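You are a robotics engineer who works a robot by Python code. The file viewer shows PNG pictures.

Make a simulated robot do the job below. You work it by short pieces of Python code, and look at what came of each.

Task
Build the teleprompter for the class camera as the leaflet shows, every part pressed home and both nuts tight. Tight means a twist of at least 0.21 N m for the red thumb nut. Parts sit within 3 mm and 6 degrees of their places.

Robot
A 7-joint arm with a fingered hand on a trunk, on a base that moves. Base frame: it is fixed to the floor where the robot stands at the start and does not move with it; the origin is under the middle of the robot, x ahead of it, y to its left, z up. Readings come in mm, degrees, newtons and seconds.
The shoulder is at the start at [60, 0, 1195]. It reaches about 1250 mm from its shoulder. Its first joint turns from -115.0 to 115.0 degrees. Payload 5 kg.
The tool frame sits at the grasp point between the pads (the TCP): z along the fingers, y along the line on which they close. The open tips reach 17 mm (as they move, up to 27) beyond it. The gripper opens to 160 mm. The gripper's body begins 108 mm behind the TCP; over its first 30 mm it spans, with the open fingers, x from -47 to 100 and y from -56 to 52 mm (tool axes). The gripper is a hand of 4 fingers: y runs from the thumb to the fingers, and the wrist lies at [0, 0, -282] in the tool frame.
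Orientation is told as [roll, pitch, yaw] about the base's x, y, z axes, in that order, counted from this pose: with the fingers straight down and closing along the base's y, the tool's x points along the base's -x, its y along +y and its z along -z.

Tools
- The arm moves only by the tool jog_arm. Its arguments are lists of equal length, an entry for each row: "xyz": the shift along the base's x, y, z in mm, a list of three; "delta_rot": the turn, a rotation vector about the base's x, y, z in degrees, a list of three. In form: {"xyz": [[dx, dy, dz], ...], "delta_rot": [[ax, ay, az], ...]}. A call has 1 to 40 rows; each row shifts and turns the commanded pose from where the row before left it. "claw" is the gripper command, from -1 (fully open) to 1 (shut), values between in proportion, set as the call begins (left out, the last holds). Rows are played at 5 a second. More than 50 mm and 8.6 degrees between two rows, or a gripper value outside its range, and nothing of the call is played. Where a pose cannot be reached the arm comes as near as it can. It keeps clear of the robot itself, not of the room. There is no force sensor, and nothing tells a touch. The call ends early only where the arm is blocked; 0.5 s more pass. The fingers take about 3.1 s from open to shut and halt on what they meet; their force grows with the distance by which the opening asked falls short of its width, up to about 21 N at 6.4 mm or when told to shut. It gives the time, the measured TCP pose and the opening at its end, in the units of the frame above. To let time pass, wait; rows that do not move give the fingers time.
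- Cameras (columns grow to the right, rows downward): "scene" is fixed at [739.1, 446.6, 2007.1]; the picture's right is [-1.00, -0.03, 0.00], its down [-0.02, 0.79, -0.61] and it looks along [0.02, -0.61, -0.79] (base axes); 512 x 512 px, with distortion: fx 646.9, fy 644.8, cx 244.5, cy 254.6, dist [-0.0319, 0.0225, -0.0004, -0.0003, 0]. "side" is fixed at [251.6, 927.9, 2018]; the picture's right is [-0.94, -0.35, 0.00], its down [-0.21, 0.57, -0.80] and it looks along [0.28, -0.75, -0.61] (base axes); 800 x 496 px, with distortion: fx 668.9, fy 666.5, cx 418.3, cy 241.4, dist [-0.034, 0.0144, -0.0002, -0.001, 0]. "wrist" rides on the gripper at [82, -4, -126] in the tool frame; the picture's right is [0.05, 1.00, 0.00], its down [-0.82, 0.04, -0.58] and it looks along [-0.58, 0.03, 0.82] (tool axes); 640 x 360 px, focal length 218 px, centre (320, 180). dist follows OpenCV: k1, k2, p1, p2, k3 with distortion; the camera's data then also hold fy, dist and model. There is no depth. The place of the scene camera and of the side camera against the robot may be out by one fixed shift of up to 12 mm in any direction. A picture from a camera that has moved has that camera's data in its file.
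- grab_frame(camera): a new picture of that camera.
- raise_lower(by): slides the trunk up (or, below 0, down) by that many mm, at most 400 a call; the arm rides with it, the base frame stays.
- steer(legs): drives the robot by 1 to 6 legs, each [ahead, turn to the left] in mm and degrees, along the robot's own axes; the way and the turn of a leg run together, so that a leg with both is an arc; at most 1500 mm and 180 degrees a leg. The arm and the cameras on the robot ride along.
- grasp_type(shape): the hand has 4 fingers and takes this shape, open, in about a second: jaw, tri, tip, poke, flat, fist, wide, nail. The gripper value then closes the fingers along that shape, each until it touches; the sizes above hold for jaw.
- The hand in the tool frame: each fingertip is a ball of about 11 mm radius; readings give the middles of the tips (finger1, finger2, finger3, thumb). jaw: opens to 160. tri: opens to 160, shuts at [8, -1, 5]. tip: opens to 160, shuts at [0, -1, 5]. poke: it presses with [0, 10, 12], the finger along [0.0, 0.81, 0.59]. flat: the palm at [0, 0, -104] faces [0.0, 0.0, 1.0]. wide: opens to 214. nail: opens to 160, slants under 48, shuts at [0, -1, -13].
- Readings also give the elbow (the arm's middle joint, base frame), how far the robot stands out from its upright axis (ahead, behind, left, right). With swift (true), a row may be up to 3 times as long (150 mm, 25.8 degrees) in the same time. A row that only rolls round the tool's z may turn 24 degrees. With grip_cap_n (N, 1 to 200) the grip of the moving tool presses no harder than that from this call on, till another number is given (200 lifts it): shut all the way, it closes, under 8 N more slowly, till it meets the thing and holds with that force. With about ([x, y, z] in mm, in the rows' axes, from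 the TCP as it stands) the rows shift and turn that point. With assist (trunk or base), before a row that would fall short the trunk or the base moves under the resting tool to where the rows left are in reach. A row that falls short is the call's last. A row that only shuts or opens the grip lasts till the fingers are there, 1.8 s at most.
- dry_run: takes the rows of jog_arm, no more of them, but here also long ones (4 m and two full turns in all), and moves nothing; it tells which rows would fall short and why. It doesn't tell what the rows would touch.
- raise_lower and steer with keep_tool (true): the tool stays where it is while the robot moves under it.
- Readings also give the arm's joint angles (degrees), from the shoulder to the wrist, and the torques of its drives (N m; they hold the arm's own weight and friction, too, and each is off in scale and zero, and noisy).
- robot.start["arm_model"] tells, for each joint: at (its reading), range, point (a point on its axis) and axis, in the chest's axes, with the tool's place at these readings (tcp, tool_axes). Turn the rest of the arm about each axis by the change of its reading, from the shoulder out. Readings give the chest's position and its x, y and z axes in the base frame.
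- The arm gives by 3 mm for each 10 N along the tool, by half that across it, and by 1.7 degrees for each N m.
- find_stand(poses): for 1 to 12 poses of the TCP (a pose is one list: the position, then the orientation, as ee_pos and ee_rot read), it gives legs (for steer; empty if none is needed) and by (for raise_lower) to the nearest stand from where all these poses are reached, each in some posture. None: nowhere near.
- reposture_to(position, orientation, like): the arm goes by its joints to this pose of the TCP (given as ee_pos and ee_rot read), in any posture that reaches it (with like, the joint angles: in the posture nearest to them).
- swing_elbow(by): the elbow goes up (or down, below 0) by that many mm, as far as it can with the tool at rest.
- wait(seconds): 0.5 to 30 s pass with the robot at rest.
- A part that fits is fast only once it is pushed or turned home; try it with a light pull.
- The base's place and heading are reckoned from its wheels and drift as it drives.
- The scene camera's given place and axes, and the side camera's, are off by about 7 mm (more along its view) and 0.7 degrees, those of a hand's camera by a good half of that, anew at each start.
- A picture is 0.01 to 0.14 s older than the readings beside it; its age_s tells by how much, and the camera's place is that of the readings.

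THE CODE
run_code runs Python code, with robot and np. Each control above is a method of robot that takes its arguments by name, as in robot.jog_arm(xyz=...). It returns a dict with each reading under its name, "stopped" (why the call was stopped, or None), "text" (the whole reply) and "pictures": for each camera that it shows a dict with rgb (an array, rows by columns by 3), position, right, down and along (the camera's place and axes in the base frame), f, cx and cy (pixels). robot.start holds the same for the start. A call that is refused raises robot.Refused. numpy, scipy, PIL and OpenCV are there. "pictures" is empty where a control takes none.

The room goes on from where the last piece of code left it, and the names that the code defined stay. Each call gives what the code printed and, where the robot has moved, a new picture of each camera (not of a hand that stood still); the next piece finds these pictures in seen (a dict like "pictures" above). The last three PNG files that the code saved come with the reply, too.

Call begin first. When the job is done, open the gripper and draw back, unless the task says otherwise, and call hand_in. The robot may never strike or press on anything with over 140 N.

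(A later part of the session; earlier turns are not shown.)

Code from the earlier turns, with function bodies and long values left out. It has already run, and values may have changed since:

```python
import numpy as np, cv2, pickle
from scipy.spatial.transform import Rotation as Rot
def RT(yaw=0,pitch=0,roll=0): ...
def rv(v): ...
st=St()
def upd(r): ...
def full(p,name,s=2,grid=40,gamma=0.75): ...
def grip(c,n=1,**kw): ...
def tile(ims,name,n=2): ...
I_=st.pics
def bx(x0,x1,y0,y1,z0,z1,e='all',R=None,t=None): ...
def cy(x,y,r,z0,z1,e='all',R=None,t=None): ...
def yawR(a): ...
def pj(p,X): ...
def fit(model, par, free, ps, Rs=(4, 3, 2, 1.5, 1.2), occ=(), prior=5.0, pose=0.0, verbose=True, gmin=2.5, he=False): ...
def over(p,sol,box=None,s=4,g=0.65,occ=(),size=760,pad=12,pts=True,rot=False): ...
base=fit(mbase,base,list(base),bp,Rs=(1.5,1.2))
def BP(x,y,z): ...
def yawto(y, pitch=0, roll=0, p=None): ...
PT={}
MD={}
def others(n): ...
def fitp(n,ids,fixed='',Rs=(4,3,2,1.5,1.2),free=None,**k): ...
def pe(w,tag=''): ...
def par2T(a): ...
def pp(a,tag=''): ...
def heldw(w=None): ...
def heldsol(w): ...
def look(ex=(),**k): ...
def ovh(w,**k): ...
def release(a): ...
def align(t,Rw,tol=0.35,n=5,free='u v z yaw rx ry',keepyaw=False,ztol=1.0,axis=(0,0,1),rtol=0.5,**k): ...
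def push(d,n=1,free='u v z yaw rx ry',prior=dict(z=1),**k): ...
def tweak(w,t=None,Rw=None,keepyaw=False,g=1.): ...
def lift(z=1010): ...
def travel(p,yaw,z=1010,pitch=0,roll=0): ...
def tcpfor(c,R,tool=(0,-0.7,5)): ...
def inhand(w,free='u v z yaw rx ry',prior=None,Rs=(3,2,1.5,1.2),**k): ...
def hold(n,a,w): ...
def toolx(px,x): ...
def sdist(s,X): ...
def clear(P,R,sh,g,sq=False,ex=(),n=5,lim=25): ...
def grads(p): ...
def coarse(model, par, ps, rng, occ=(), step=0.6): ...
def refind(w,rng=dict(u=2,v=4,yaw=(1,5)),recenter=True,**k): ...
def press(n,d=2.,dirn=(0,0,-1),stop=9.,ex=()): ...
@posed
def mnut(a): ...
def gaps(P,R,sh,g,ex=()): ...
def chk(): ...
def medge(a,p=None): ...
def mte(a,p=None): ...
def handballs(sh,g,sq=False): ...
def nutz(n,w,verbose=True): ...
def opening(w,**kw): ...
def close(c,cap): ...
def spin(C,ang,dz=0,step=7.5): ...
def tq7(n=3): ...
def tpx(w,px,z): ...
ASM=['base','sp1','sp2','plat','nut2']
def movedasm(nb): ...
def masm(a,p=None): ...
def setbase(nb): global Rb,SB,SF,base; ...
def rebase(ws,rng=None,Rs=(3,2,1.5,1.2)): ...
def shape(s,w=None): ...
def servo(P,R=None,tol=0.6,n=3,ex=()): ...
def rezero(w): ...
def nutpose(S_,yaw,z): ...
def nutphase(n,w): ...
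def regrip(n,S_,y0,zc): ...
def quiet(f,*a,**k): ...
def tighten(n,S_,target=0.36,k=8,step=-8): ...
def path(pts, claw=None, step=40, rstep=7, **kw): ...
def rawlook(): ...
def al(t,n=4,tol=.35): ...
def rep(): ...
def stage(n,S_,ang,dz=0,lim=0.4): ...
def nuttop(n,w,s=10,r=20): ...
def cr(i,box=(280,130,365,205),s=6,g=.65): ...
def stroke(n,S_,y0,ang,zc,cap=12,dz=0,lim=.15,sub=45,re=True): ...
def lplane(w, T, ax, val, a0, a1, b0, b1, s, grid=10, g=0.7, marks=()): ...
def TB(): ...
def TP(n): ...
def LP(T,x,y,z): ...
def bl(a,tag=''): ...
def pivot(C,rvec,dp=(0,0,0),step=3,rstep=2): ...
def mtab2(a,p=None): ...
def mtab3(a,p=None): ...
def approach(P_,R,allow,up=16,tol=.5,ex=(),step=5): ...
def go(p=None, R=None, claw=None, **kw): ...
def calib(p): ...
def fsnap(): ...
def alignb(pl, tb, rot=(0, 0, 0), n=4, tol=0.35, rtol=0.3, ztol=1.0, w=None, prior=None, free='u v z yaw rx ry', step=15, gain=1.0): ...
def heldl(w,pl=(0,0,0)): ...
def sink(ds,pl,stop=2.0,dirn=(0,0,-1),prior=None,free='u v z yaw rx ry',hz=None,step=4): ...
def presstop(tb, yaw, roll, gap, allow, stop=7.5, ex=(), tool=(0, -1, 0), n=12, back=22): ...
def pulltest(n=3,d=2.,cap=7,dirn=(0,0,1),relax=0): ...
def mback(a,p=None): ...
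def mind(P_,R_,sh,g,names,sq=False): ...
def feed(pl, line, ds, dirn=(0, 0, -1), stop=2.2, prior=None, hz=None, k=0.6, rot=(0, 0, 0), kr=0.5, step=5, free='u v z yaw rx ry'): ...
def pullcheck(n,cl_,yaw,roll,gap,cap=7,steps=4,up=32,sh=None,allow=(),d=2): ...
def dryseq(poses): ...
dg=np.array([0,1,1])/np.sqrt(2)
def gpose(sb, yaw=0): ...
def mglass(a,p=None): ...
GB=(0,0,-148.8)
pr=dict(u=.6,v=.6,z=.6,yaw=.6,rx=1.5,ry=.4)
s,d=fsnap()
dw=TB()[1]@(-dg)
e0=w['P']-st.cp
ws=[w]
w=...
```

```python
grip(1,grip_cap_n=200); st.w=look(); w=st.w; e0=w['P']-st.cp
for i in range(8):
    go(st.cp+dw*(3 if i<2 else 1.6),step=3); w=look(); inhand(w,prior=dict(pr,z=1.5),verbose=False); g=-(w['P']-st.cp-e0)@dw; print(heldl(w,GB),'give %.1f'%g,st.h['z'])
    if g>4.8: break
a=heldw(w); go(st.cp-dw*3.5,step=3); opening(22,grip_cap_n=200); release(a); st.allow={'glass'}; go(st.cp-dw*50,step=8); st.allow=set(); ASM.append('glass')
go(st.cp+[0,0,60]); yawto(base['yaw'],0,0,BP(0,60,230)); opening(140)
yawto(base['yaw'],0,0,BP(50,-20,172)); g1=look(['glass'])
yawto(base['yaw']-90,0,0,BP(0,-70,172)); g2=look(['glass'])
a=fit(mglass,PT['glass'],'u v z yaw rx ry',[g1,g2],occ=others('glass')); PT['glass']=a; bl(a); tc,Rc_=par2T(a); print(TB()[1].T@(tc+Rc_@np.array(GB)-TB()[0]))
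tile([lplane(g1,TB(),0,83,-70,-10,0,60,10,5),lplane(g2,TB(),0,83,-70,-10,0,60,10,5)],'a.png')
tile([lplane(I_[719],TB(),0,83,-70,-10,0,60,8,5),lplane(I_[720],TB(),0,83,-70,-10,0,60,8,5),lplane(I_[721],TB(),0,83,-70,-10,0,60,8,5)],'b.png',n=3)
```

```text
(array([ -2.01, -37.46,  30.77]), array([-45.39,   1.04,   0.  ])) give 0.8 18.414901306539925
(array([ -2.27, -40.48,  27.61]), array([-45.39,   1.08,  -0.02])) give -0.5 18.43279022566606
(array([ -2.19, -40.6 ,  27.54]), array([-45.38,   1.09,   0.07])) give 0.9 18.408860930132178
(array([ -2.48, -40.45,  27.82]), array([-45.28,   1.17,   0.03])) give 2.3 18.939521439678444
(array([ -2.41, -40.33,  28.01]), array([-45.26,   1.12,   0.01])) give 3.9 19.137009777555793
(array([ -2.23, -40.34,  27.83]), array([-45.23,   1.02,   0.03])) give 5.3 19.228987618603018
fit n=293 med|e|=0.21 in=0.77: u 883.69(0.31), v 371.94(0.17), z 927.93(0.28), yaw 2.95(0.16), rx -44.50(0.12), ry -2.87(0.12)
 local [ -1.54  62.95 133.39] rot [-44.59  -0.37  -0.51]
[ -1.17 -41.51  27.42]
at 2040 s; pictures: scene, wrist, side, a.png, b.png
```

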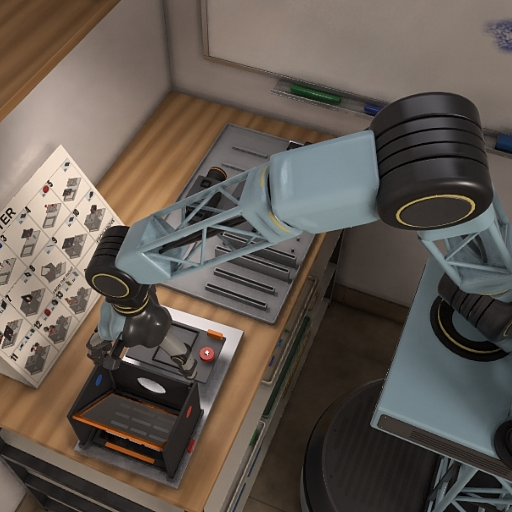

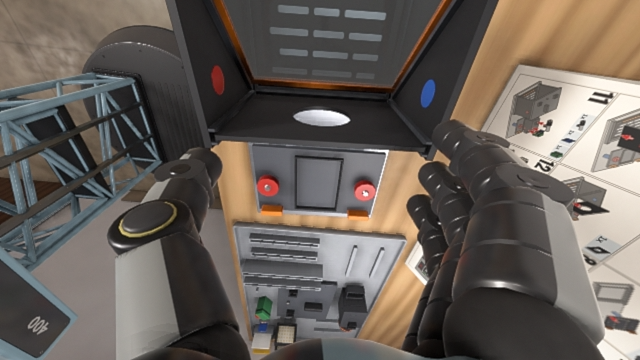

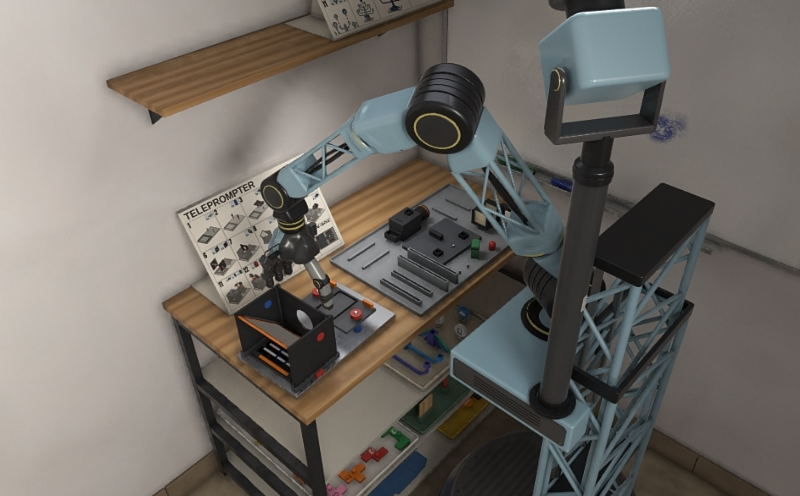

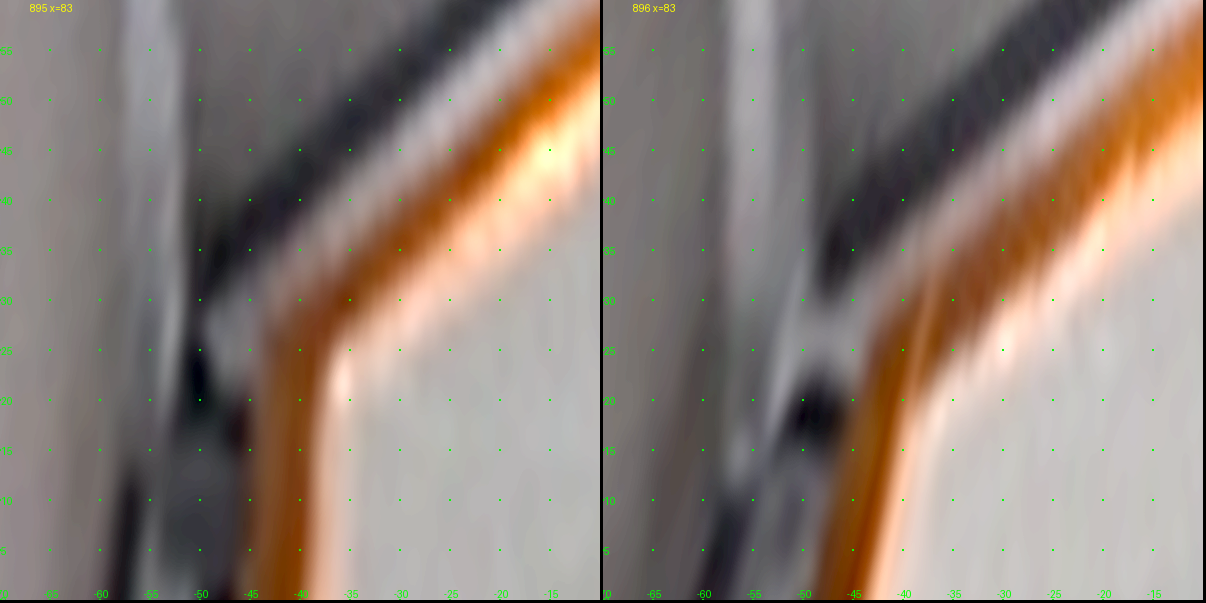

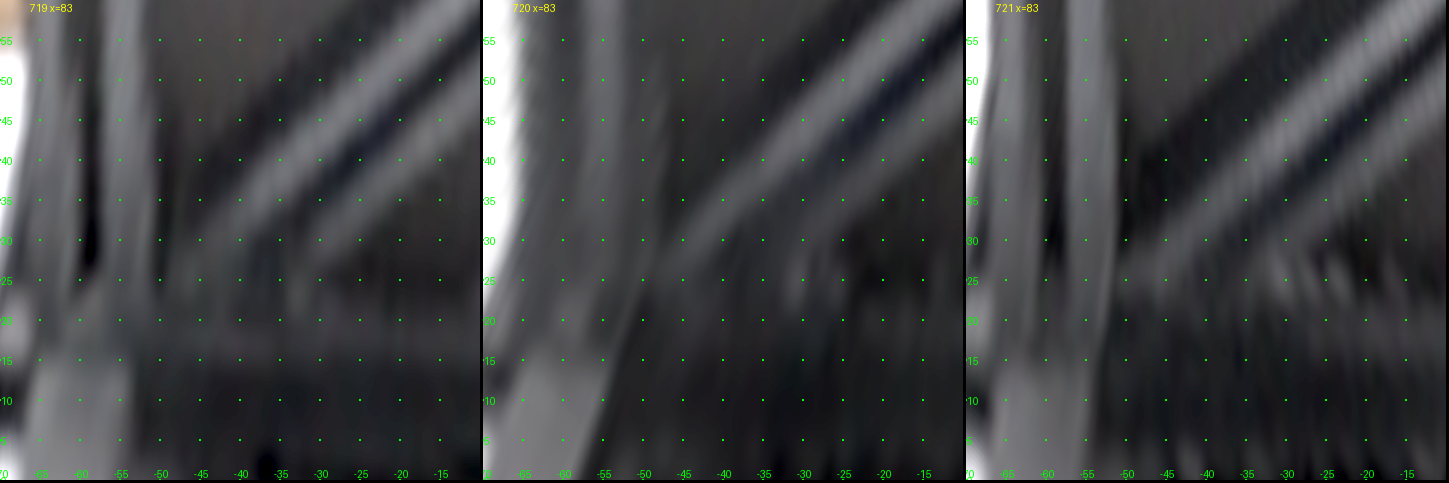

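```python
c=BP(0,63.3,131.5); PT['glass'].update(u=c[0],v=c[1],z=c[2]); Rg=TB()[1]@rv([-45,0,0]); 
from scipy.optimize import least_squares
def T2par(a,t,Rr):
    f=lambda x: Rot.from_matrix(par2T(dict(a,yaw=x[0],rx=x[1],ry=x[2]))[1]@Rr.T).as_rotvec()
    x=least_squares(f,[a.get('yaw',0),a.get('rx',0),a.get('ry',0)]).x; return dict(a,u=t[0],v=t[1],z=t[2],yaw=x[0],rx=x[1],ry=x[2])
PT['glass']=T2par(PT['glass'],c,Rg)
lift(1010); yawto(-90,0,0,[912,-120,1010]); go([912,-150,860]); l1=look(); go([912,-290,880]); l2=look()
go([880,-290,900]); yawto(0,0,0,[790,-250,900]); go([775,-260,860]); l3=look(); go([800,-260,900]); go([900,-290,890]); l4=look()
PT['lid'].update(rx=0,ry=0); print(MD['lid'](PT['lid'])[0])
fitp('lid',[l['id'] for l in (l1,l2,l3,l4)],free='u v z yaw w l')
T=TP('lid')
tile([lplane(l1,T,0,98,-90,90,-25,25,7,5),lplane(l3,T,1,74,-110,110,-25,25,5.7,5)],'a.png',n=1)
full(l1,'b.png'); full(l3,'c.png')
```

```text
{'k': 'b', 'lo': array([-97.79, -73.86,  -1.37]), 'hi': array([97.79, 73.86,  0.  ]), 'e': 'all', 'R': array([[ 0.02, -1.  ,  0.  ],
       [ 1.  ,  0.02,  0.  ],
       [ 0.  ,  0.  ,  1.  ]]), 't': array([ 912.17, -300.73,  796.68])}
lid fit n=1023 med|e|=0.23 in=0.72: u 912.20(0.05), v -300.70(0.05), z 796.66(0.09), yaw 88.60(0.04), w 97.72(0.07), l 73.99(0.06)
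at 2055 s; pictures: scene, wrist, side, a.png, b.png, c.png
```

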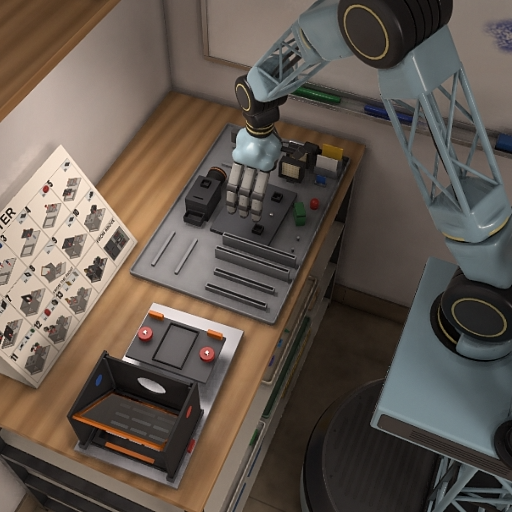

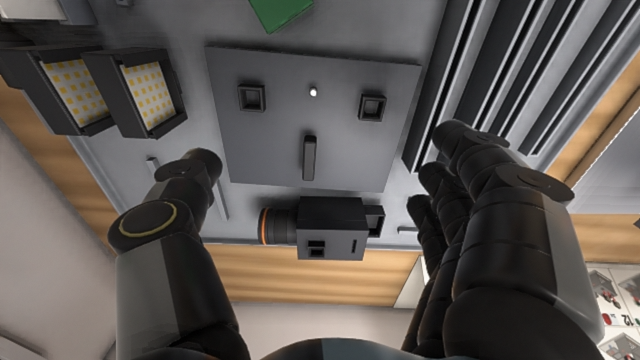

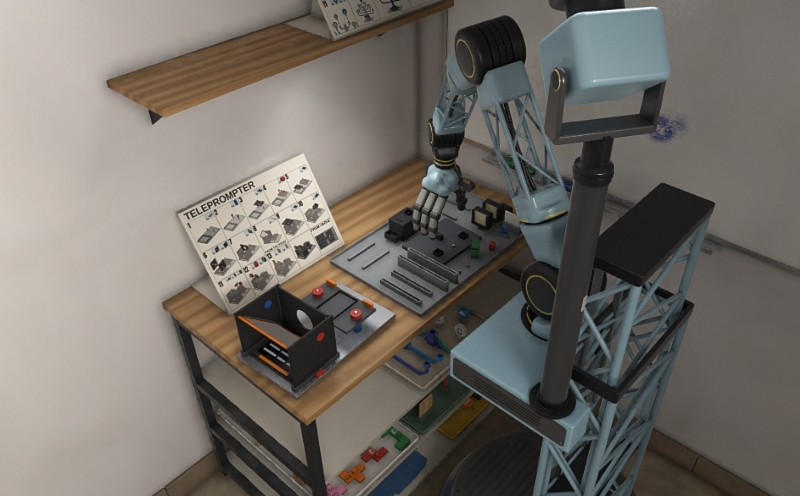

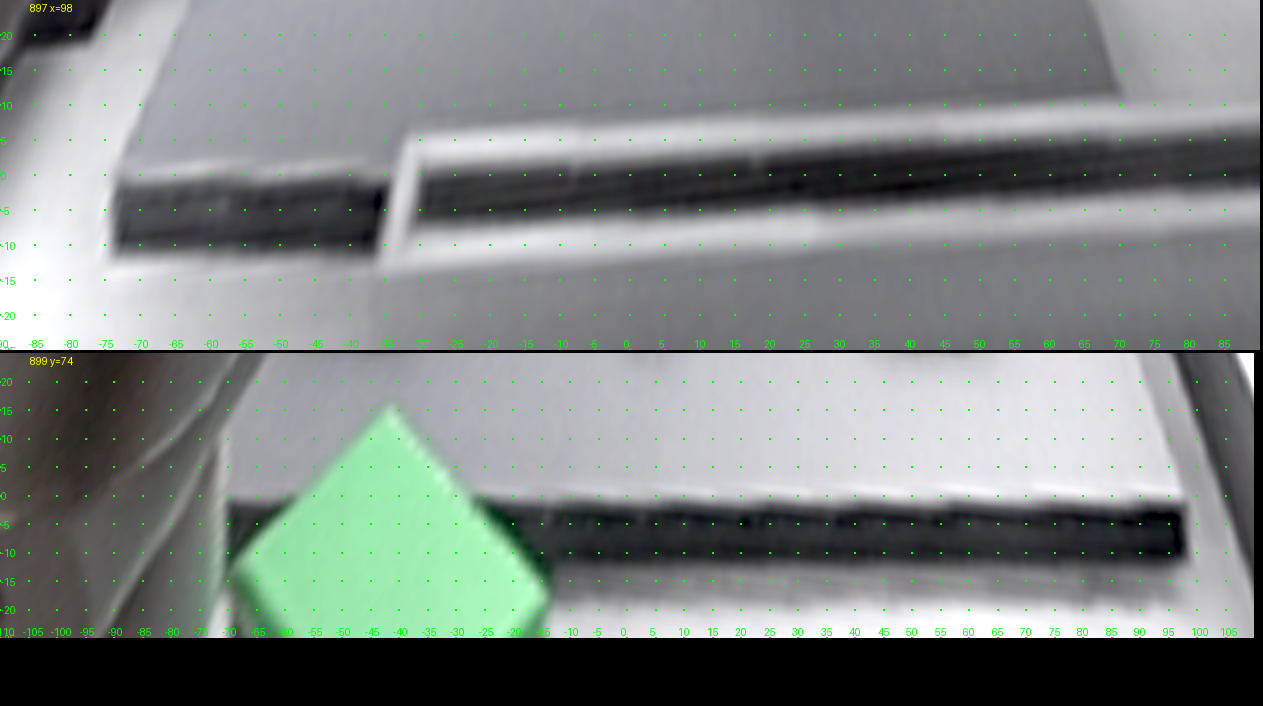

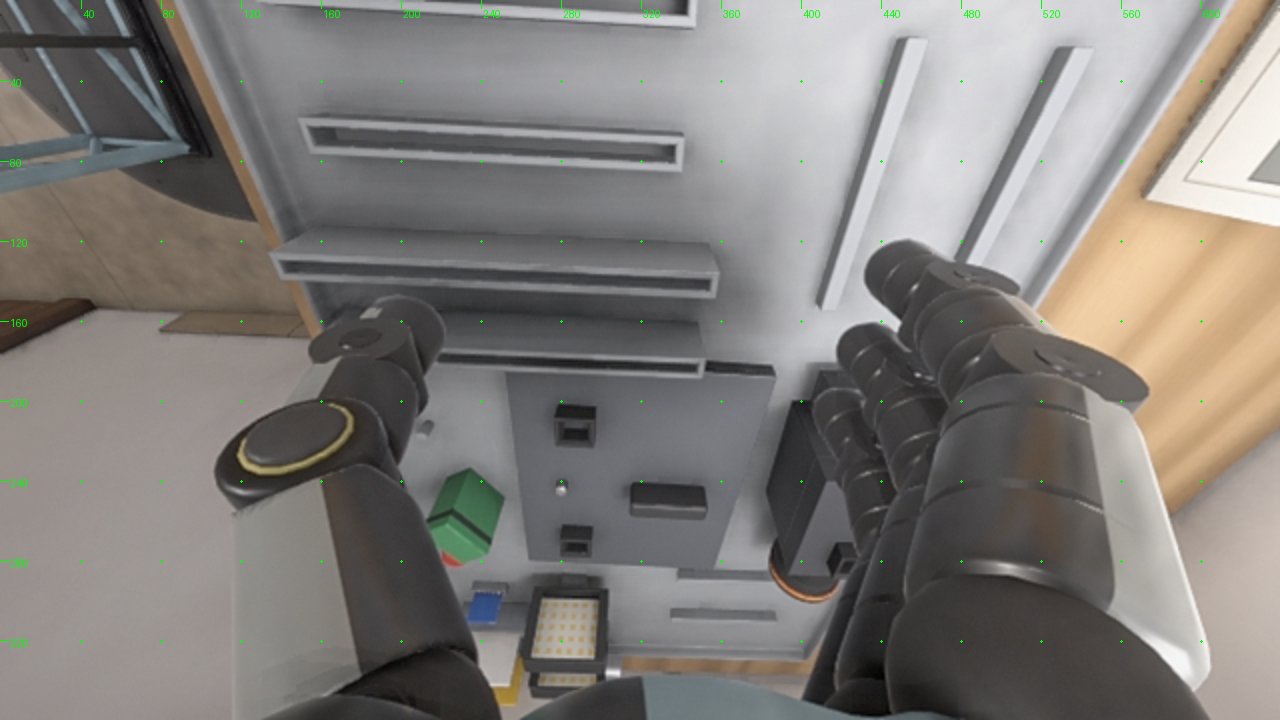

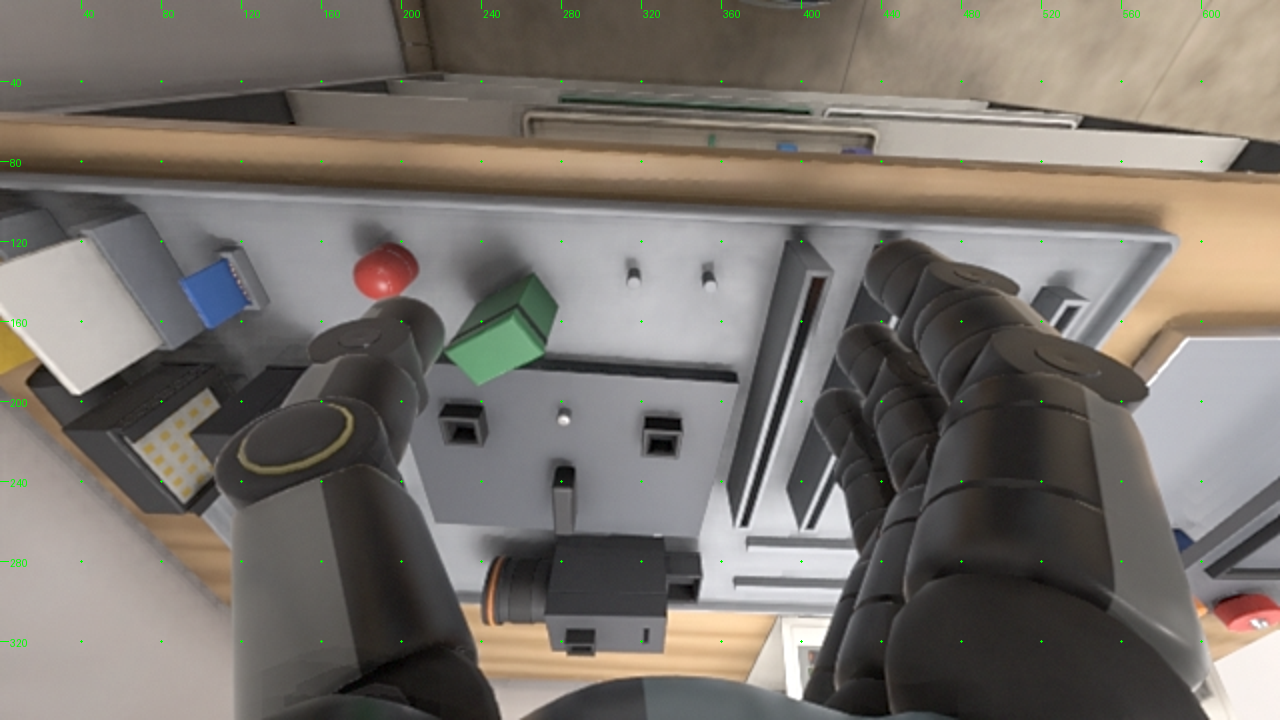

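```python
def mlid2(a,p=None):
    t,Rr=par2T(a); k=dict(R=Rr,t=t)
    s=[bx(-a['w'],a['w'],-a['l'],a['l'],-10.9,0,**k),cy(0,a['py'],a['pr'],0,a['ph'],e='t',**k),bx(-a['hw'],a['hw'],a['h0'],a['h1'],0,a['hh'],**k)]
    for sg in (-1,1): s.append(bx(sg*a['sx']-a['sw'],sg*a['sx']+a['sw'],a['sy']-a['sl'],a['sy']+a['sl'],0,a['sh'],**k))
    return s
MD['lid']=mlid2; PT['lid']['sl']=PT['lid']['sw']
fitp('lid',[l['id'] for l in (l1,l2,l3,l4)],free='u v z yaw w l py pr ph hw h0 h1 hh sx sy sw sl sh')
T=TP('lid'); tile([lplane(l4,T,2,PT['lid']['sh'],40,76,17,53,14,2),lplane(l4,T,2,PT['lid']['sh'],-76,-40,17,53,14,2),lplane(l2,T,2,PT['lid']['sh'],40,76,17,53,14,2)],'b.png',n=3)
opening(24); R=RT(PT['lid']['yaw']-90,0,3.5); P_=tcpfor(LP(T,0,-25,17.5),R); yawto(PT['lid']['yaw']-90,0,3.5,P_+[0,0,30]); clear(P_,R,'jaw',24)
w=approach(P_,R,['lid'],up=20); w=press(5,1.,stop=.7); pe(w); print(w['P'][2]-PT['lid']['z'])
```

```text
lid fit n=1003 med|e|=0.20 in=0.73: u 912.15(0.08), v -300.75(0.05), z 796.51(0.12), yaw 88.57(0.04), w 97.79(0.07), l 74.12(0.08), py 44.34(0.25), pr 3.15(0.16), ph 6.62(0.34), hw 6.53(0.09), h0 -49.13(0.21), h1 -0.47(0.17), hh 19.30(0.19), sx 58.08(0.07), sy 34.81(0.10), sw 11.23(0.06), sl 11.20(0.07), sh 12.14(0.19)
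clear: lid/thumb-tip 4.7, tray/thumb-tip 15.2, table/thumb-tip 21.2
  servo 901 [ -1.58  -1.36 -14.83] [0.41 0.39 0.05]
  servo 902 [ 0.14 -0.16  0.5 ] [ 0.07 -0.17  0.02]
  servo 903 [ 0.03 -0.2   0.55] [ 0.1  -0.17 -0.03]
 905 P [ 937.83 -300.06  819.19] ypr [-1.49  0.14  3.36] P-cp [1.29 2.57 3.7 ] read-P [-0.68 -0.02 -0.49] gap 23.5
miss [-0.68 -0.91 -0.15]
906 P [ 937.38 -299.18  818.1 ] give -0.1 tips [-0.5 21.7  6.1] [ -0.1 -25.4   4.4] tq [-36.44 -10.36]
907 P [ 937.89 -300.1   817.28] give 0.1 tips [-0.5 21.7  6.1] [  0.1 -24.6   4.3] tq [-36.26  -9.6 ]
908 P [ 937.9  -300.21  817.29] give 1.1 tips [-0.5 21.7  6.1] [  0.1 -24.6   4.3] tq [-34.22  -9.93]
 908 P [ 937.9  -300.21  817.29] ypr [-1.49  0.1   3.24] P-cp [1.35 2.43 4.81] read-P [ 0.07  0.78 -0.19] gap 23.1
20.78713974385971
at 2068 s; pictures: scene, wrist, side, b.png
```

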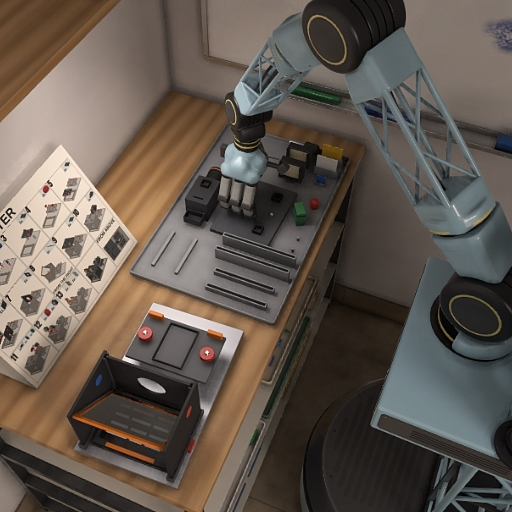

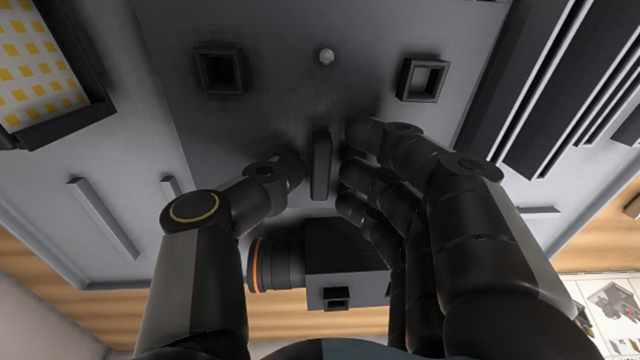

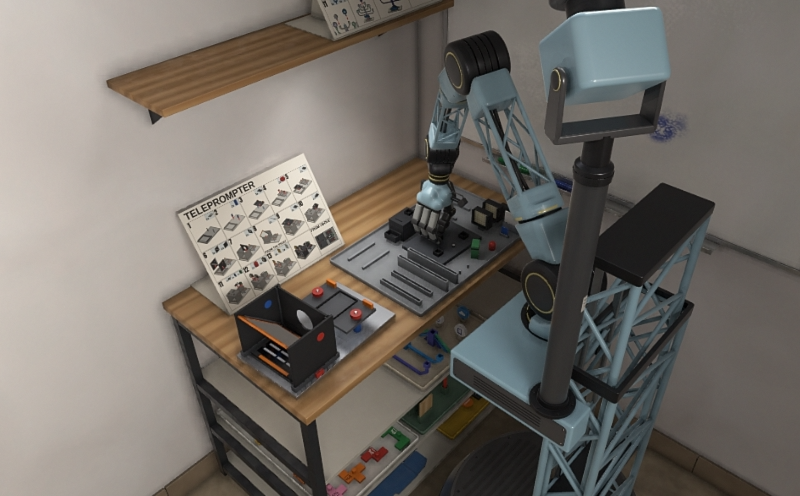

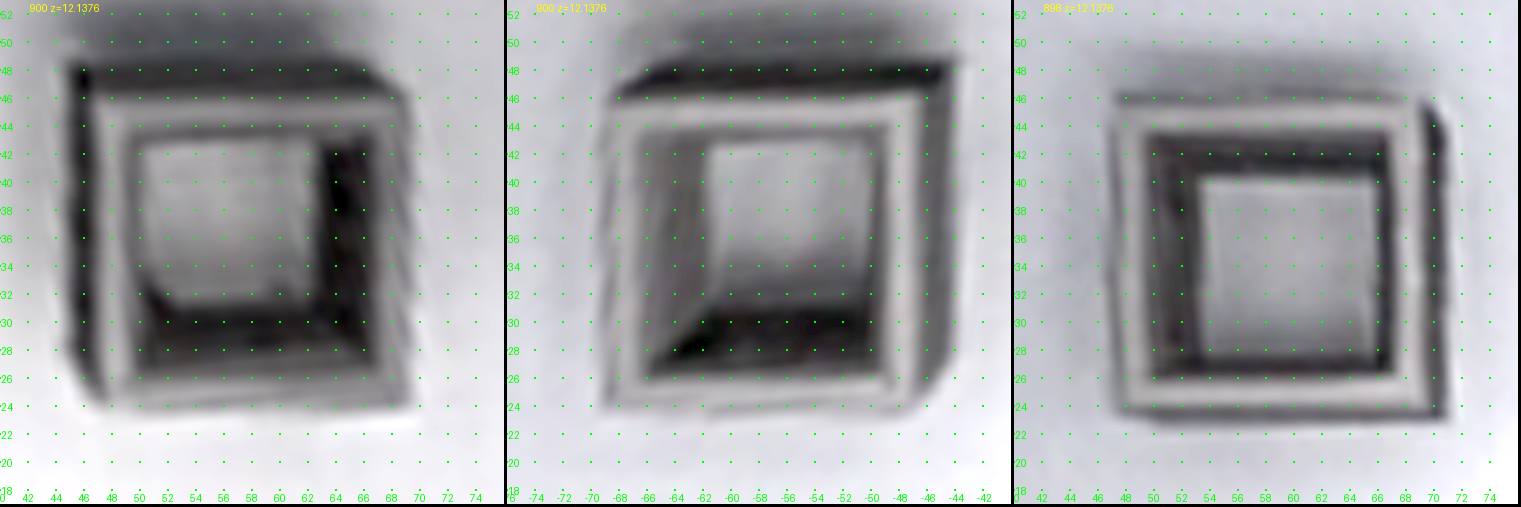

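```python
st.w=w; thumb=w['P']+w['R']@np.array([0,-20,18.]); pivot(thumb,T[1][:,1]*1.8,dp=(0,0,.6)); w=look(); pe(w)
go(st.cp+(tcpfor(LP(T,0,-24.8,16),w['R'])-w['P'])*[1,1,0],step=3)
close(0,10); close(0,200); w=look(['lid']); print(st.gap,st.tips); fitp('lid',[w['id']],free='u v yaw',prior=2.)
hold('lid',PT['lid'],w); e0=w['P']-st.cp
for dz in (6,9):
    go(st.cp+[0,0,dz],step=3); w=look(); inhand(w,prior=dict(z=2),verbose=False); pp(st.h,str((w['P']-st.cp-e0).round(1))+' %.1f'%st.gap)
upd(robot.wait(seconds=3)); w=look(); inhand(w,prior=dict(z=2),verbose=False); pp(st.h,str(st.gap)); print(st.tips)
tile([ovh(w,size=800)],'a.png')
```

```text
909 P [ 937.44 -299.97  816.5 ] ypr [-1.42  0.11  1.83] P-cp [0.88 2.23 3.94] read-P [-0.06 -1.21 -0.9 ] gap 24.1
8.0 [[ 30.   12.6   5.6]
 [  0.4  15.6   6.6]
 [-30.1  13.3   6.5]
 [  0.1 -17.4   3.7]]
lid fit n=142 med|e|=0.30 in=0.63: u 911.88(0.08), v -299.57(0.07), yaw 88.37(0.07)
in hand u -25.43 v -0.48 z -20.34 yaw 89.81 rx -1.78 ry -0.15
[-0.6 -1.6  0.2] 8.0 u -25.54 v -0.70 z -19.88 yaw 89.74 rx -1.47 ry -0.45
[-0.3 -1.3 -0.5] 8.0 u -25.51 v -0.70 z -19.77 yaw 89.78 rx -1.42 ry -0.56
7.7 u -25.46 v -0.94 z -19.91 yaw 89.97 rx -1.40 ry -0.57
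[[ 30.   12.6   5.6]
 [  0.4  15.6   6.6]
 [-30.1  13.3   6.5]
 [  0.1 -17.4   3.7]]
at 2080 s; pictures: scene, wrist, side, a.png
```

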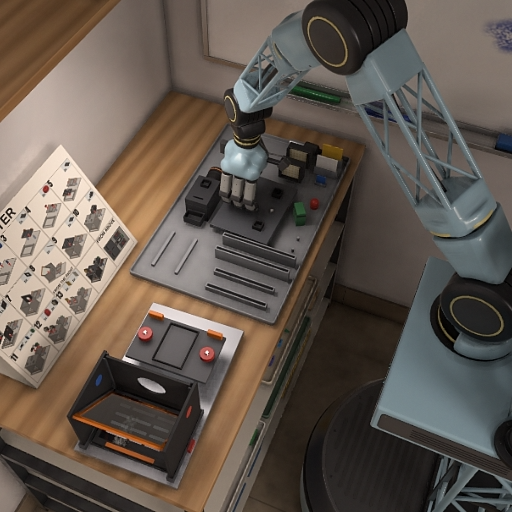

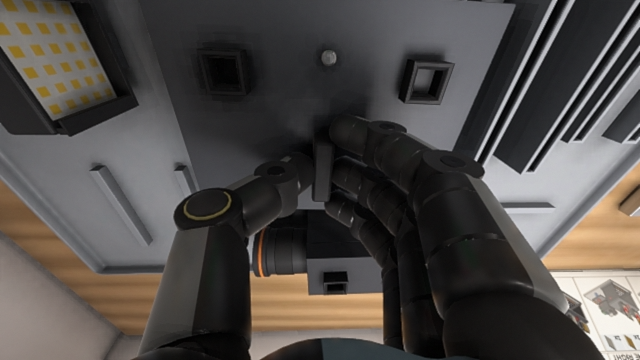

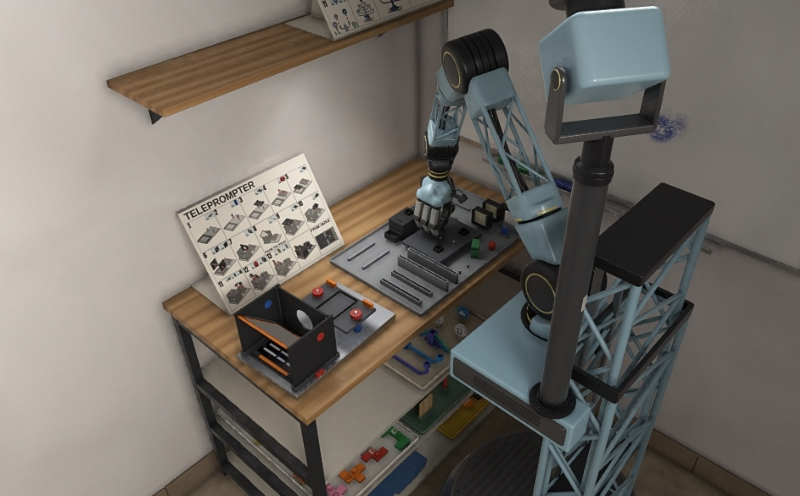

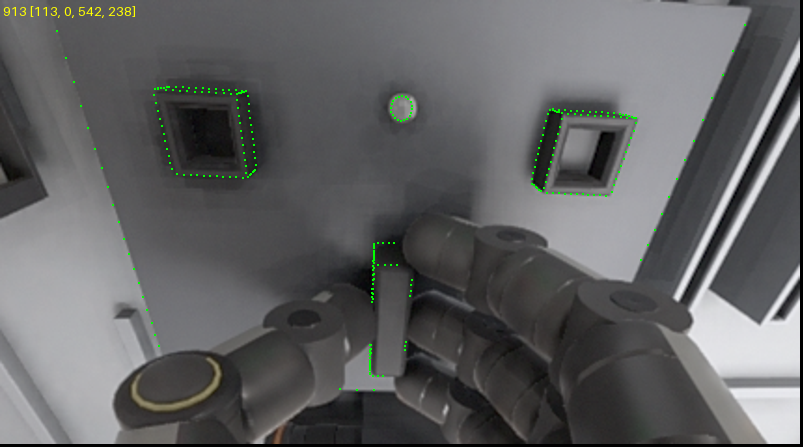

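```python
go(st.cp+[0,0,60],step=10); st.allow=set(); go([930,-250,1000],step=20); go([915,0,1000],step=25); yawto(base['yaw']-90,0,1.4,BP(0,-150,205)); chk()
w=look(); pe(w); go(BP(-2,-27,184),step=20); w=look(); pe(w); pr=dict(u=1,v=1,z=1,yaw=1,rx=1,ry=1); inhand(w,prior=pr); print(heldl(w))
s,d=fsnap(); sol=heldsol(w)+MD['red'](PT['red'])[:1]+MD['blue'](PT['blue'])[:1]
tile([over(s,sol,g='auto',size=750),over(d,sol,g='auto',size=750)],'a.png',n=2)
tile([over(w,[x for n in ASM for x in MD[n](PT[n])],occ=heldsol(w),g='auto',size=1200,box=(0,0,640,360))],'b.png')
```

```text
914 P [ 897.85  161.98 1004.42] ypr [-86.46  -0.44   1.12] P-cp [-0.33  2.5   4.89] read-P [-1.3   0.94 -0.12] gap 7.0
 915 P [888.43 283.41 982.49] ypr [-86.44  -0.33   1.12] P-cp [-0.27  1.28  3.95] read-P [-0.41  1.28  0.01] gap 7.0
fit n=149 med|e|=0.21 in=0.68: u -25.22(0.07), v -0.92(0.07), z -19.90(0.12), yaw 90.16(0.06), rx -1.00(0.09), ry -0.40(0.20)
(array([ -2.76,  -0.61, 167.89]), array([-0.73, -0.12,  0.24]))
at 2092 s; pictures: scene, wrist, side, a.png, b.png
```

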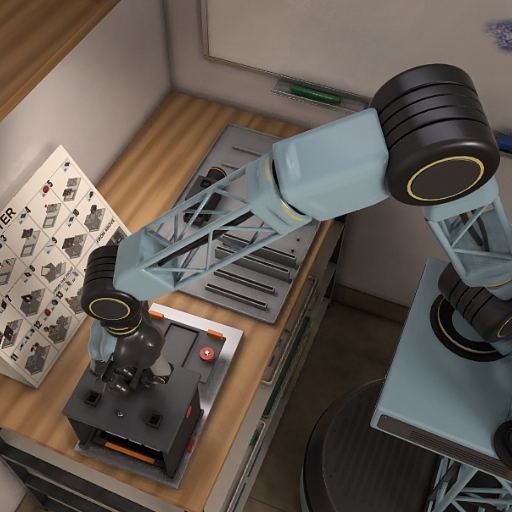

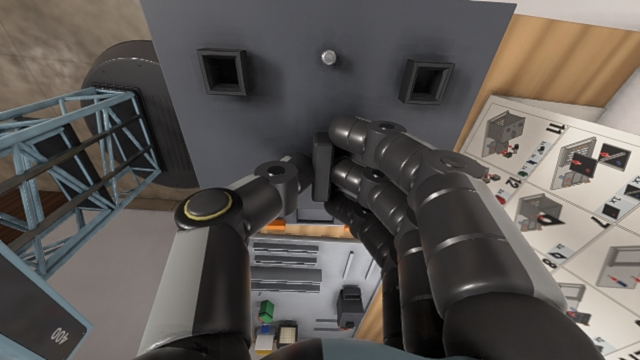

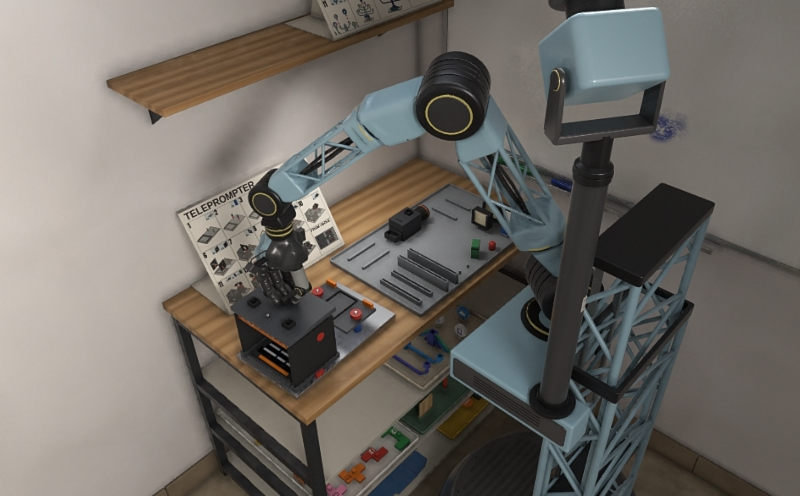

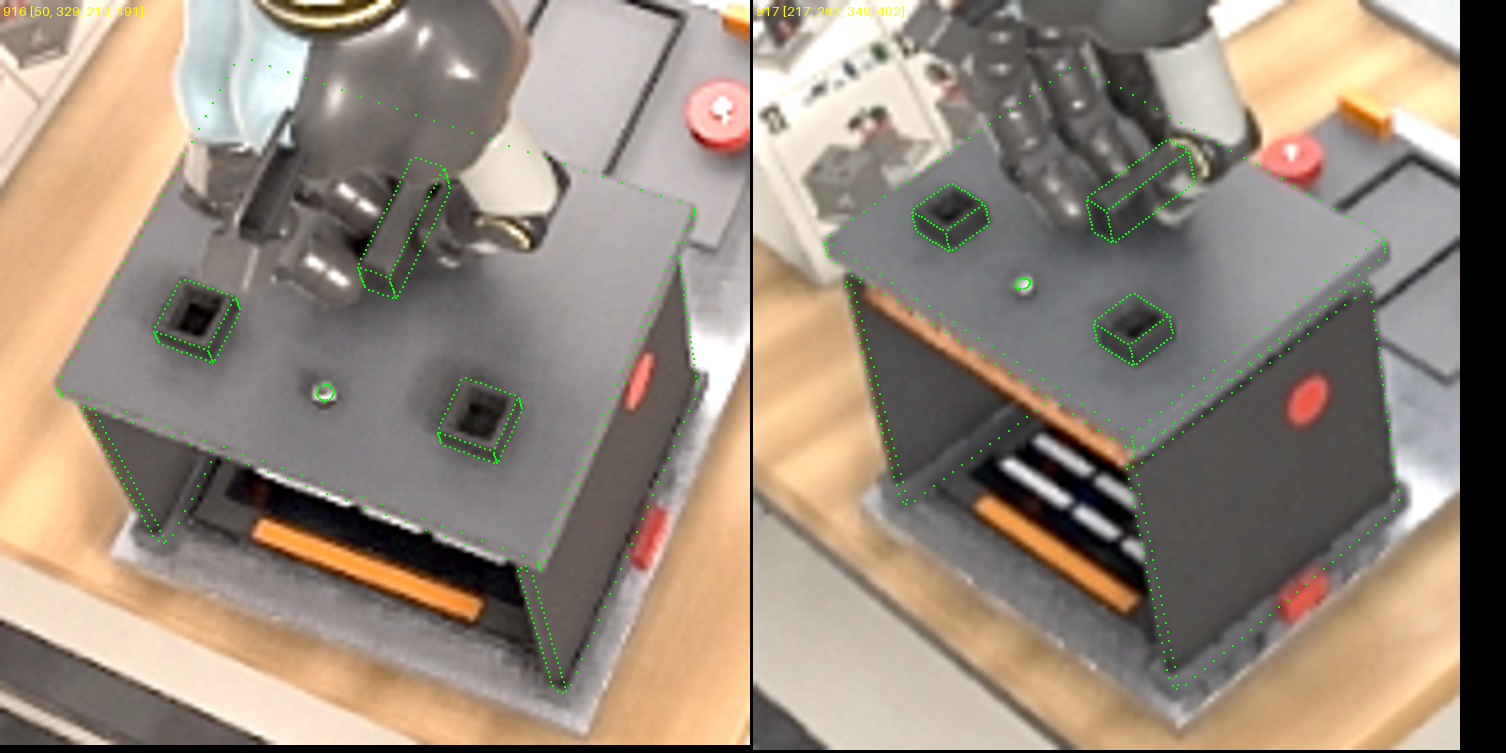

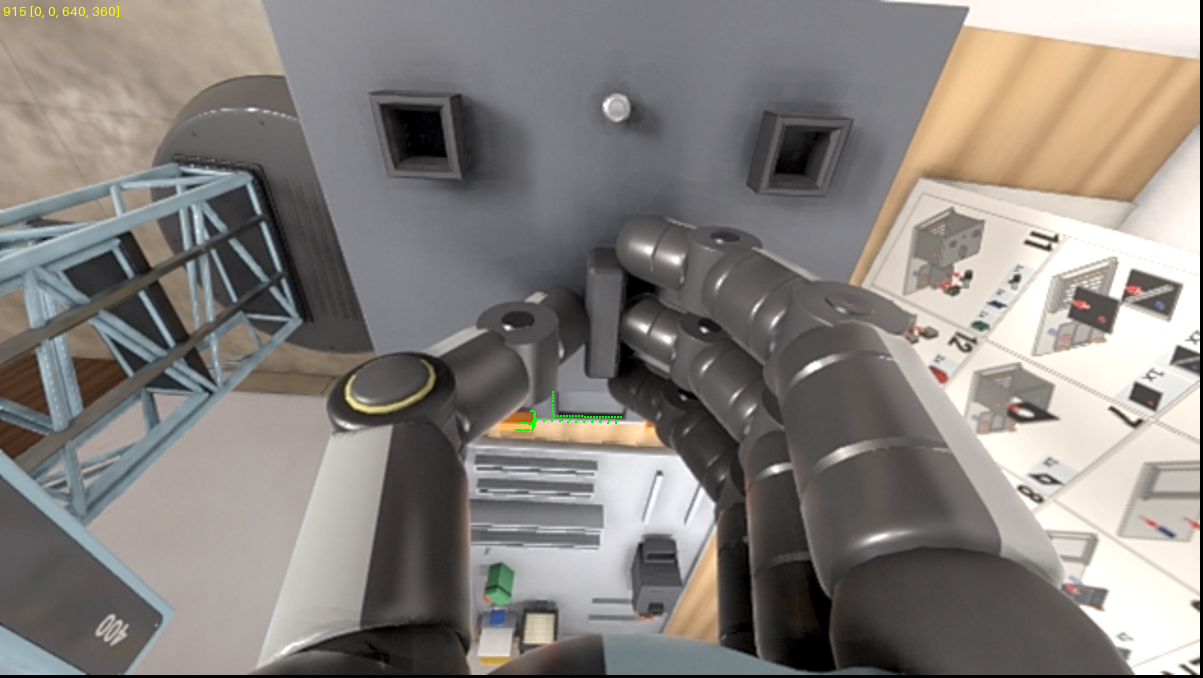

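```python
w=alignb((0,0,0),(0,0,154),w=w,n=4,prior=pr,step=6)
def hmaskfix(p,w):
    # mask the hand in a fixed-camera picture
    m=np.zeros(p['rgb'].shape[:2],np.uint8)
    for nm,c,r in handballs(st.shape if hasattr(st,'shape') else 'jaw',st.gap,True):
        X=w['P']+w['R']@np.array(c,float); x=pj(p,X[None])[0]; dist=np.linalg.norm(X-p['position']); cv2.circle(m,(int(x[0]),int(x[1])),int((r+5)*p['f']/dist),1,-1)
    p['mask']=m; return p
def fixedcheck(w,free='u v yaw'):
    ps=[]
    for i in range(2): ps+=[hmaskfix(p,w) for p in fsnap()]
    a=heldw(w); hs=heldsol(w)
    b=fit(MD[st.held],a,free,ps,Rs=(2,1.5,1.2),occ=[x for n in ASM for x in MD[n](PT[n])])
    def masm2(q,p=None):
        out=[]; dR=yawR(q['yaw']); c=BP(0,0,0)
        for n in ASM:
            for x in MD[n](PT[n]):
                y=dict(x); y['R']=dR@x['R']; y['t']=c+dR@(x['t']-c)+[q['u'],q['v'],0]; out.append(y)
        return out
    q=fit(masm2,dict(u=0,v=0,yaw=0),'u v yaw',ps,Rs=(2,1.5,1.2),occ=hs)
    print('part - predicted',np.round([b['u']-a['u'],b['v']-a['v'],b['yaw']-a['yaw']],2),'assembly - predicted',np.round([q['u'],q['v'],q['yaw']],2)); return ps
print(heldl(w)); ps=fixedcheck(w)
```

```text
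ab 915 e [  2.76   0.61 -13.89] r [ 0.73  0.12 -0.24] hz -19.9 7.0
  ab 918 e [-0.56  0.05  0.17] r [ 0.43  0.05 -0.18] hz -19.9 7.0
  ab 919 e [0.35 0.32 0.08] r [ 0.05 -0.12  0.32] hz -19.9 7.0
  ab 920 e [ 0.72 -0.45 -0.17] r [ 0.14 -0.19 -0.23] hz -19.9 7.0
  ab 921 e [-1.43  0.19 -0.08] r [0.05 0.27 0.3 ] hz -19.9 7.0
(array([  1.43,  -0.19, 154.08]), array([-0.05, -0.27, -0.3 ]))
fit n=811 med|e|=0.38 in=0.52: u 890.40(0.13), v 309.87(0.10), yaw 3.02(0.10)
fit n=3110 med|e|=0.29 in=0.61: u 1.23(0.08), v 0.15(0.05), yaw -0.12(0.03)
part - predicted [-0.1   0.77 -0.17] assembly - predicted [ 1.23  0.15 -0.12]
at 2096 s; pictures: scene, wrist, side
```

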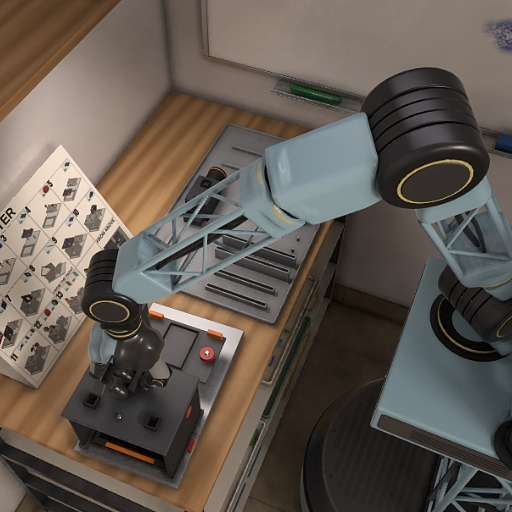

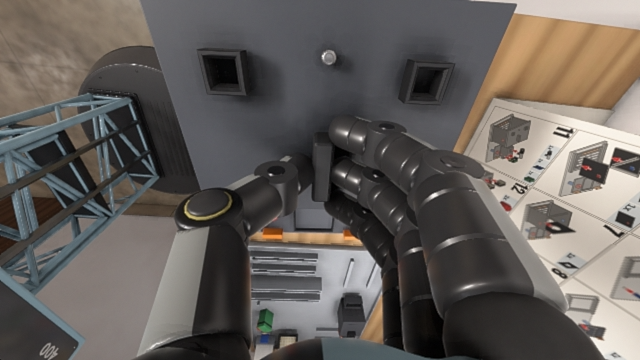

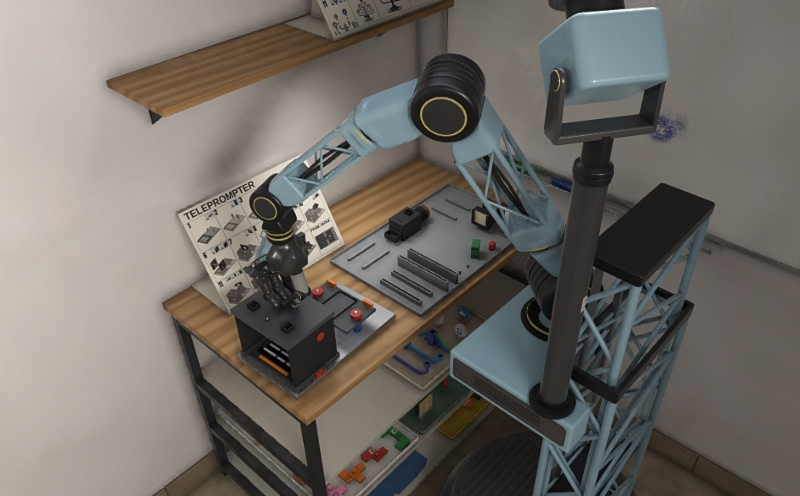

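```python
st.w=w; pivot(BP(0,0,154),[0,0,.25],dp=TB()[1]@[-.5,0,0]); st.w=look(); print(heldl(st.w))
pr=dict(u=1,v=1,z=2,yaw=1,rx=2,ry=2)
w=sink([2,2,1.5,1.5,1.5,1.5,1.5],(0,0,0),stop=2.2,hz=-17.5,prior=pr,step=3)
```

```text
(array([  0.88,   0.49, 154.25]), array([ 0.27, -0.17,  0.13]))
927 pt [ -0.3   0.6 152.5] rot [ 0.2 -0.2  0.1] give [-1.2  0.   0.2] hz -19.9 7.0 [-31.59 -13.85]
928 pt [  0.    0.2 151.3] rot [ 0.2 -0.2  0.1] give [-0.8 -0.4  1. ] hz -19.9 7.0 [-32.18 -13.62]
929 pt [  0.4  -0.1 149.1] rot [ 0.  -0.1 -0.1] give [-0.5 -0.5  0.4] hz -19.9 7.0 [-32.36 -13.58]
930 pt [  0.    0.3 147.7] rot [-0.1 -0.1 -0.1] give [-1.  -0.1  0.7] hz -20.1 6.8 [-32.58 -13.61]
931 pt [  0.3   0.7 146.2] rot [-0.3  0.1 -0.1] give [-0.6  0.4  0.8] hz -20.2 6.8 [-32.31 -13.65]
932 pt [  0.4   0.1 144.8] rot [-0.3 -0.1 -0.1] give [-0.5 -0.1  0.9] hz -20.2 6.8 [-32.51 -13.53]
933 pt [  0.5   0.2 144.8] rot [-0.2 -0.1 -0.1] give [-0.4 -0.1  2.2] hz -20.0 6.8 [-30.84 -13.83]
at 2104 s; pictures: scene, wrist, side
```

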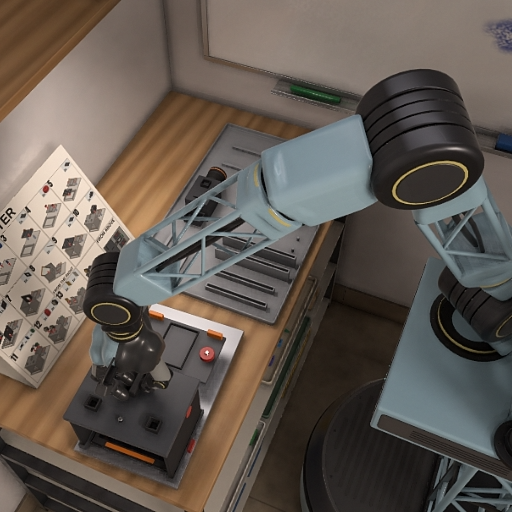

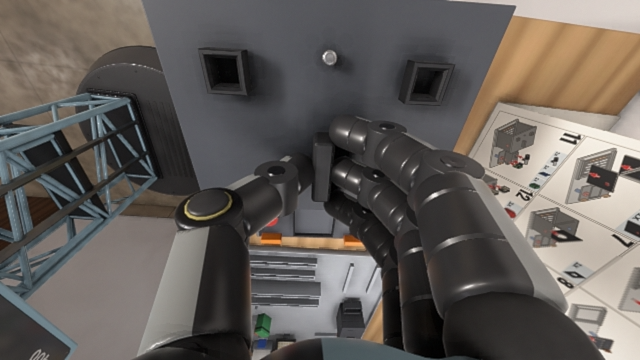

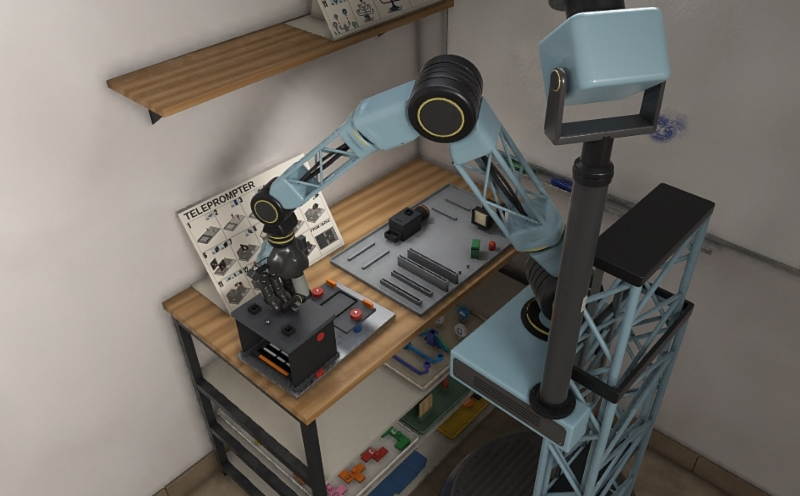

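```python
w=sink([1.7]*5,(0,0,0),stop=6.3,hz=-15,prior=pr,step=3); a=heldw(w)
ws=pulltest(4,1.3,cap=8,relax=8)
```

```text
934 pt [  0.4  -0.2 144.9] rot [-0.3 -0.1 -0.1] give [-0.1 -0.4  1.7] hz -19.9 6.7 [-28.06 -12.53]
935 pt [  0.4  -0.2 144.9] rot [-0.2 -0.1 -0.1] give [-0.2 -0.5  3.3] hz -19.8 6.8 [-26.53 -11.11]
936 pt [  0.6  -0.2 144.9] rot [-0.2 -0.1 -0.1] give [-0.1 -0.4  5. ] hz -19.7 7.1 [-24.9  -10.16]
937 pt [  0.7  -0.1 144.6] rot [-0.3 -0.1 -0.1] give [-0.1 -0.3  5.7] hz -19.1 9.2 [-23.63  -8.96]
938 pt [  0.6  -0.4 145.1] rot [-0.1 -0.  -0.2] give [ 0.  -0.6  7.8] hz -19.0 9.8 [-21.39  -9.28]
pull hz -20.0 7.2
940 give [-0.4  0.5 -1.2] hand z -20.2 [ -0.2   0.  144.4] 7.4 [-31.   -13.64]
941 give [-0.2  0.3 -2.3] hand z -20.4 [  0.   -0.1 144.4] 7.3 [-32.81 -14.89]
942 give [-0.1 -0.  -3.4] hand z -20.6 [  0.1  -0.5 144.4] 7.4 [-33.67 -15.29]
943 give [ 0.3  0.1 -4.1] hand z -20.9 [  0.3  -0.3 144.7] 7.0 [-35.57 -16.43]
at 2114 s; pictures: scene, wrist, side
```

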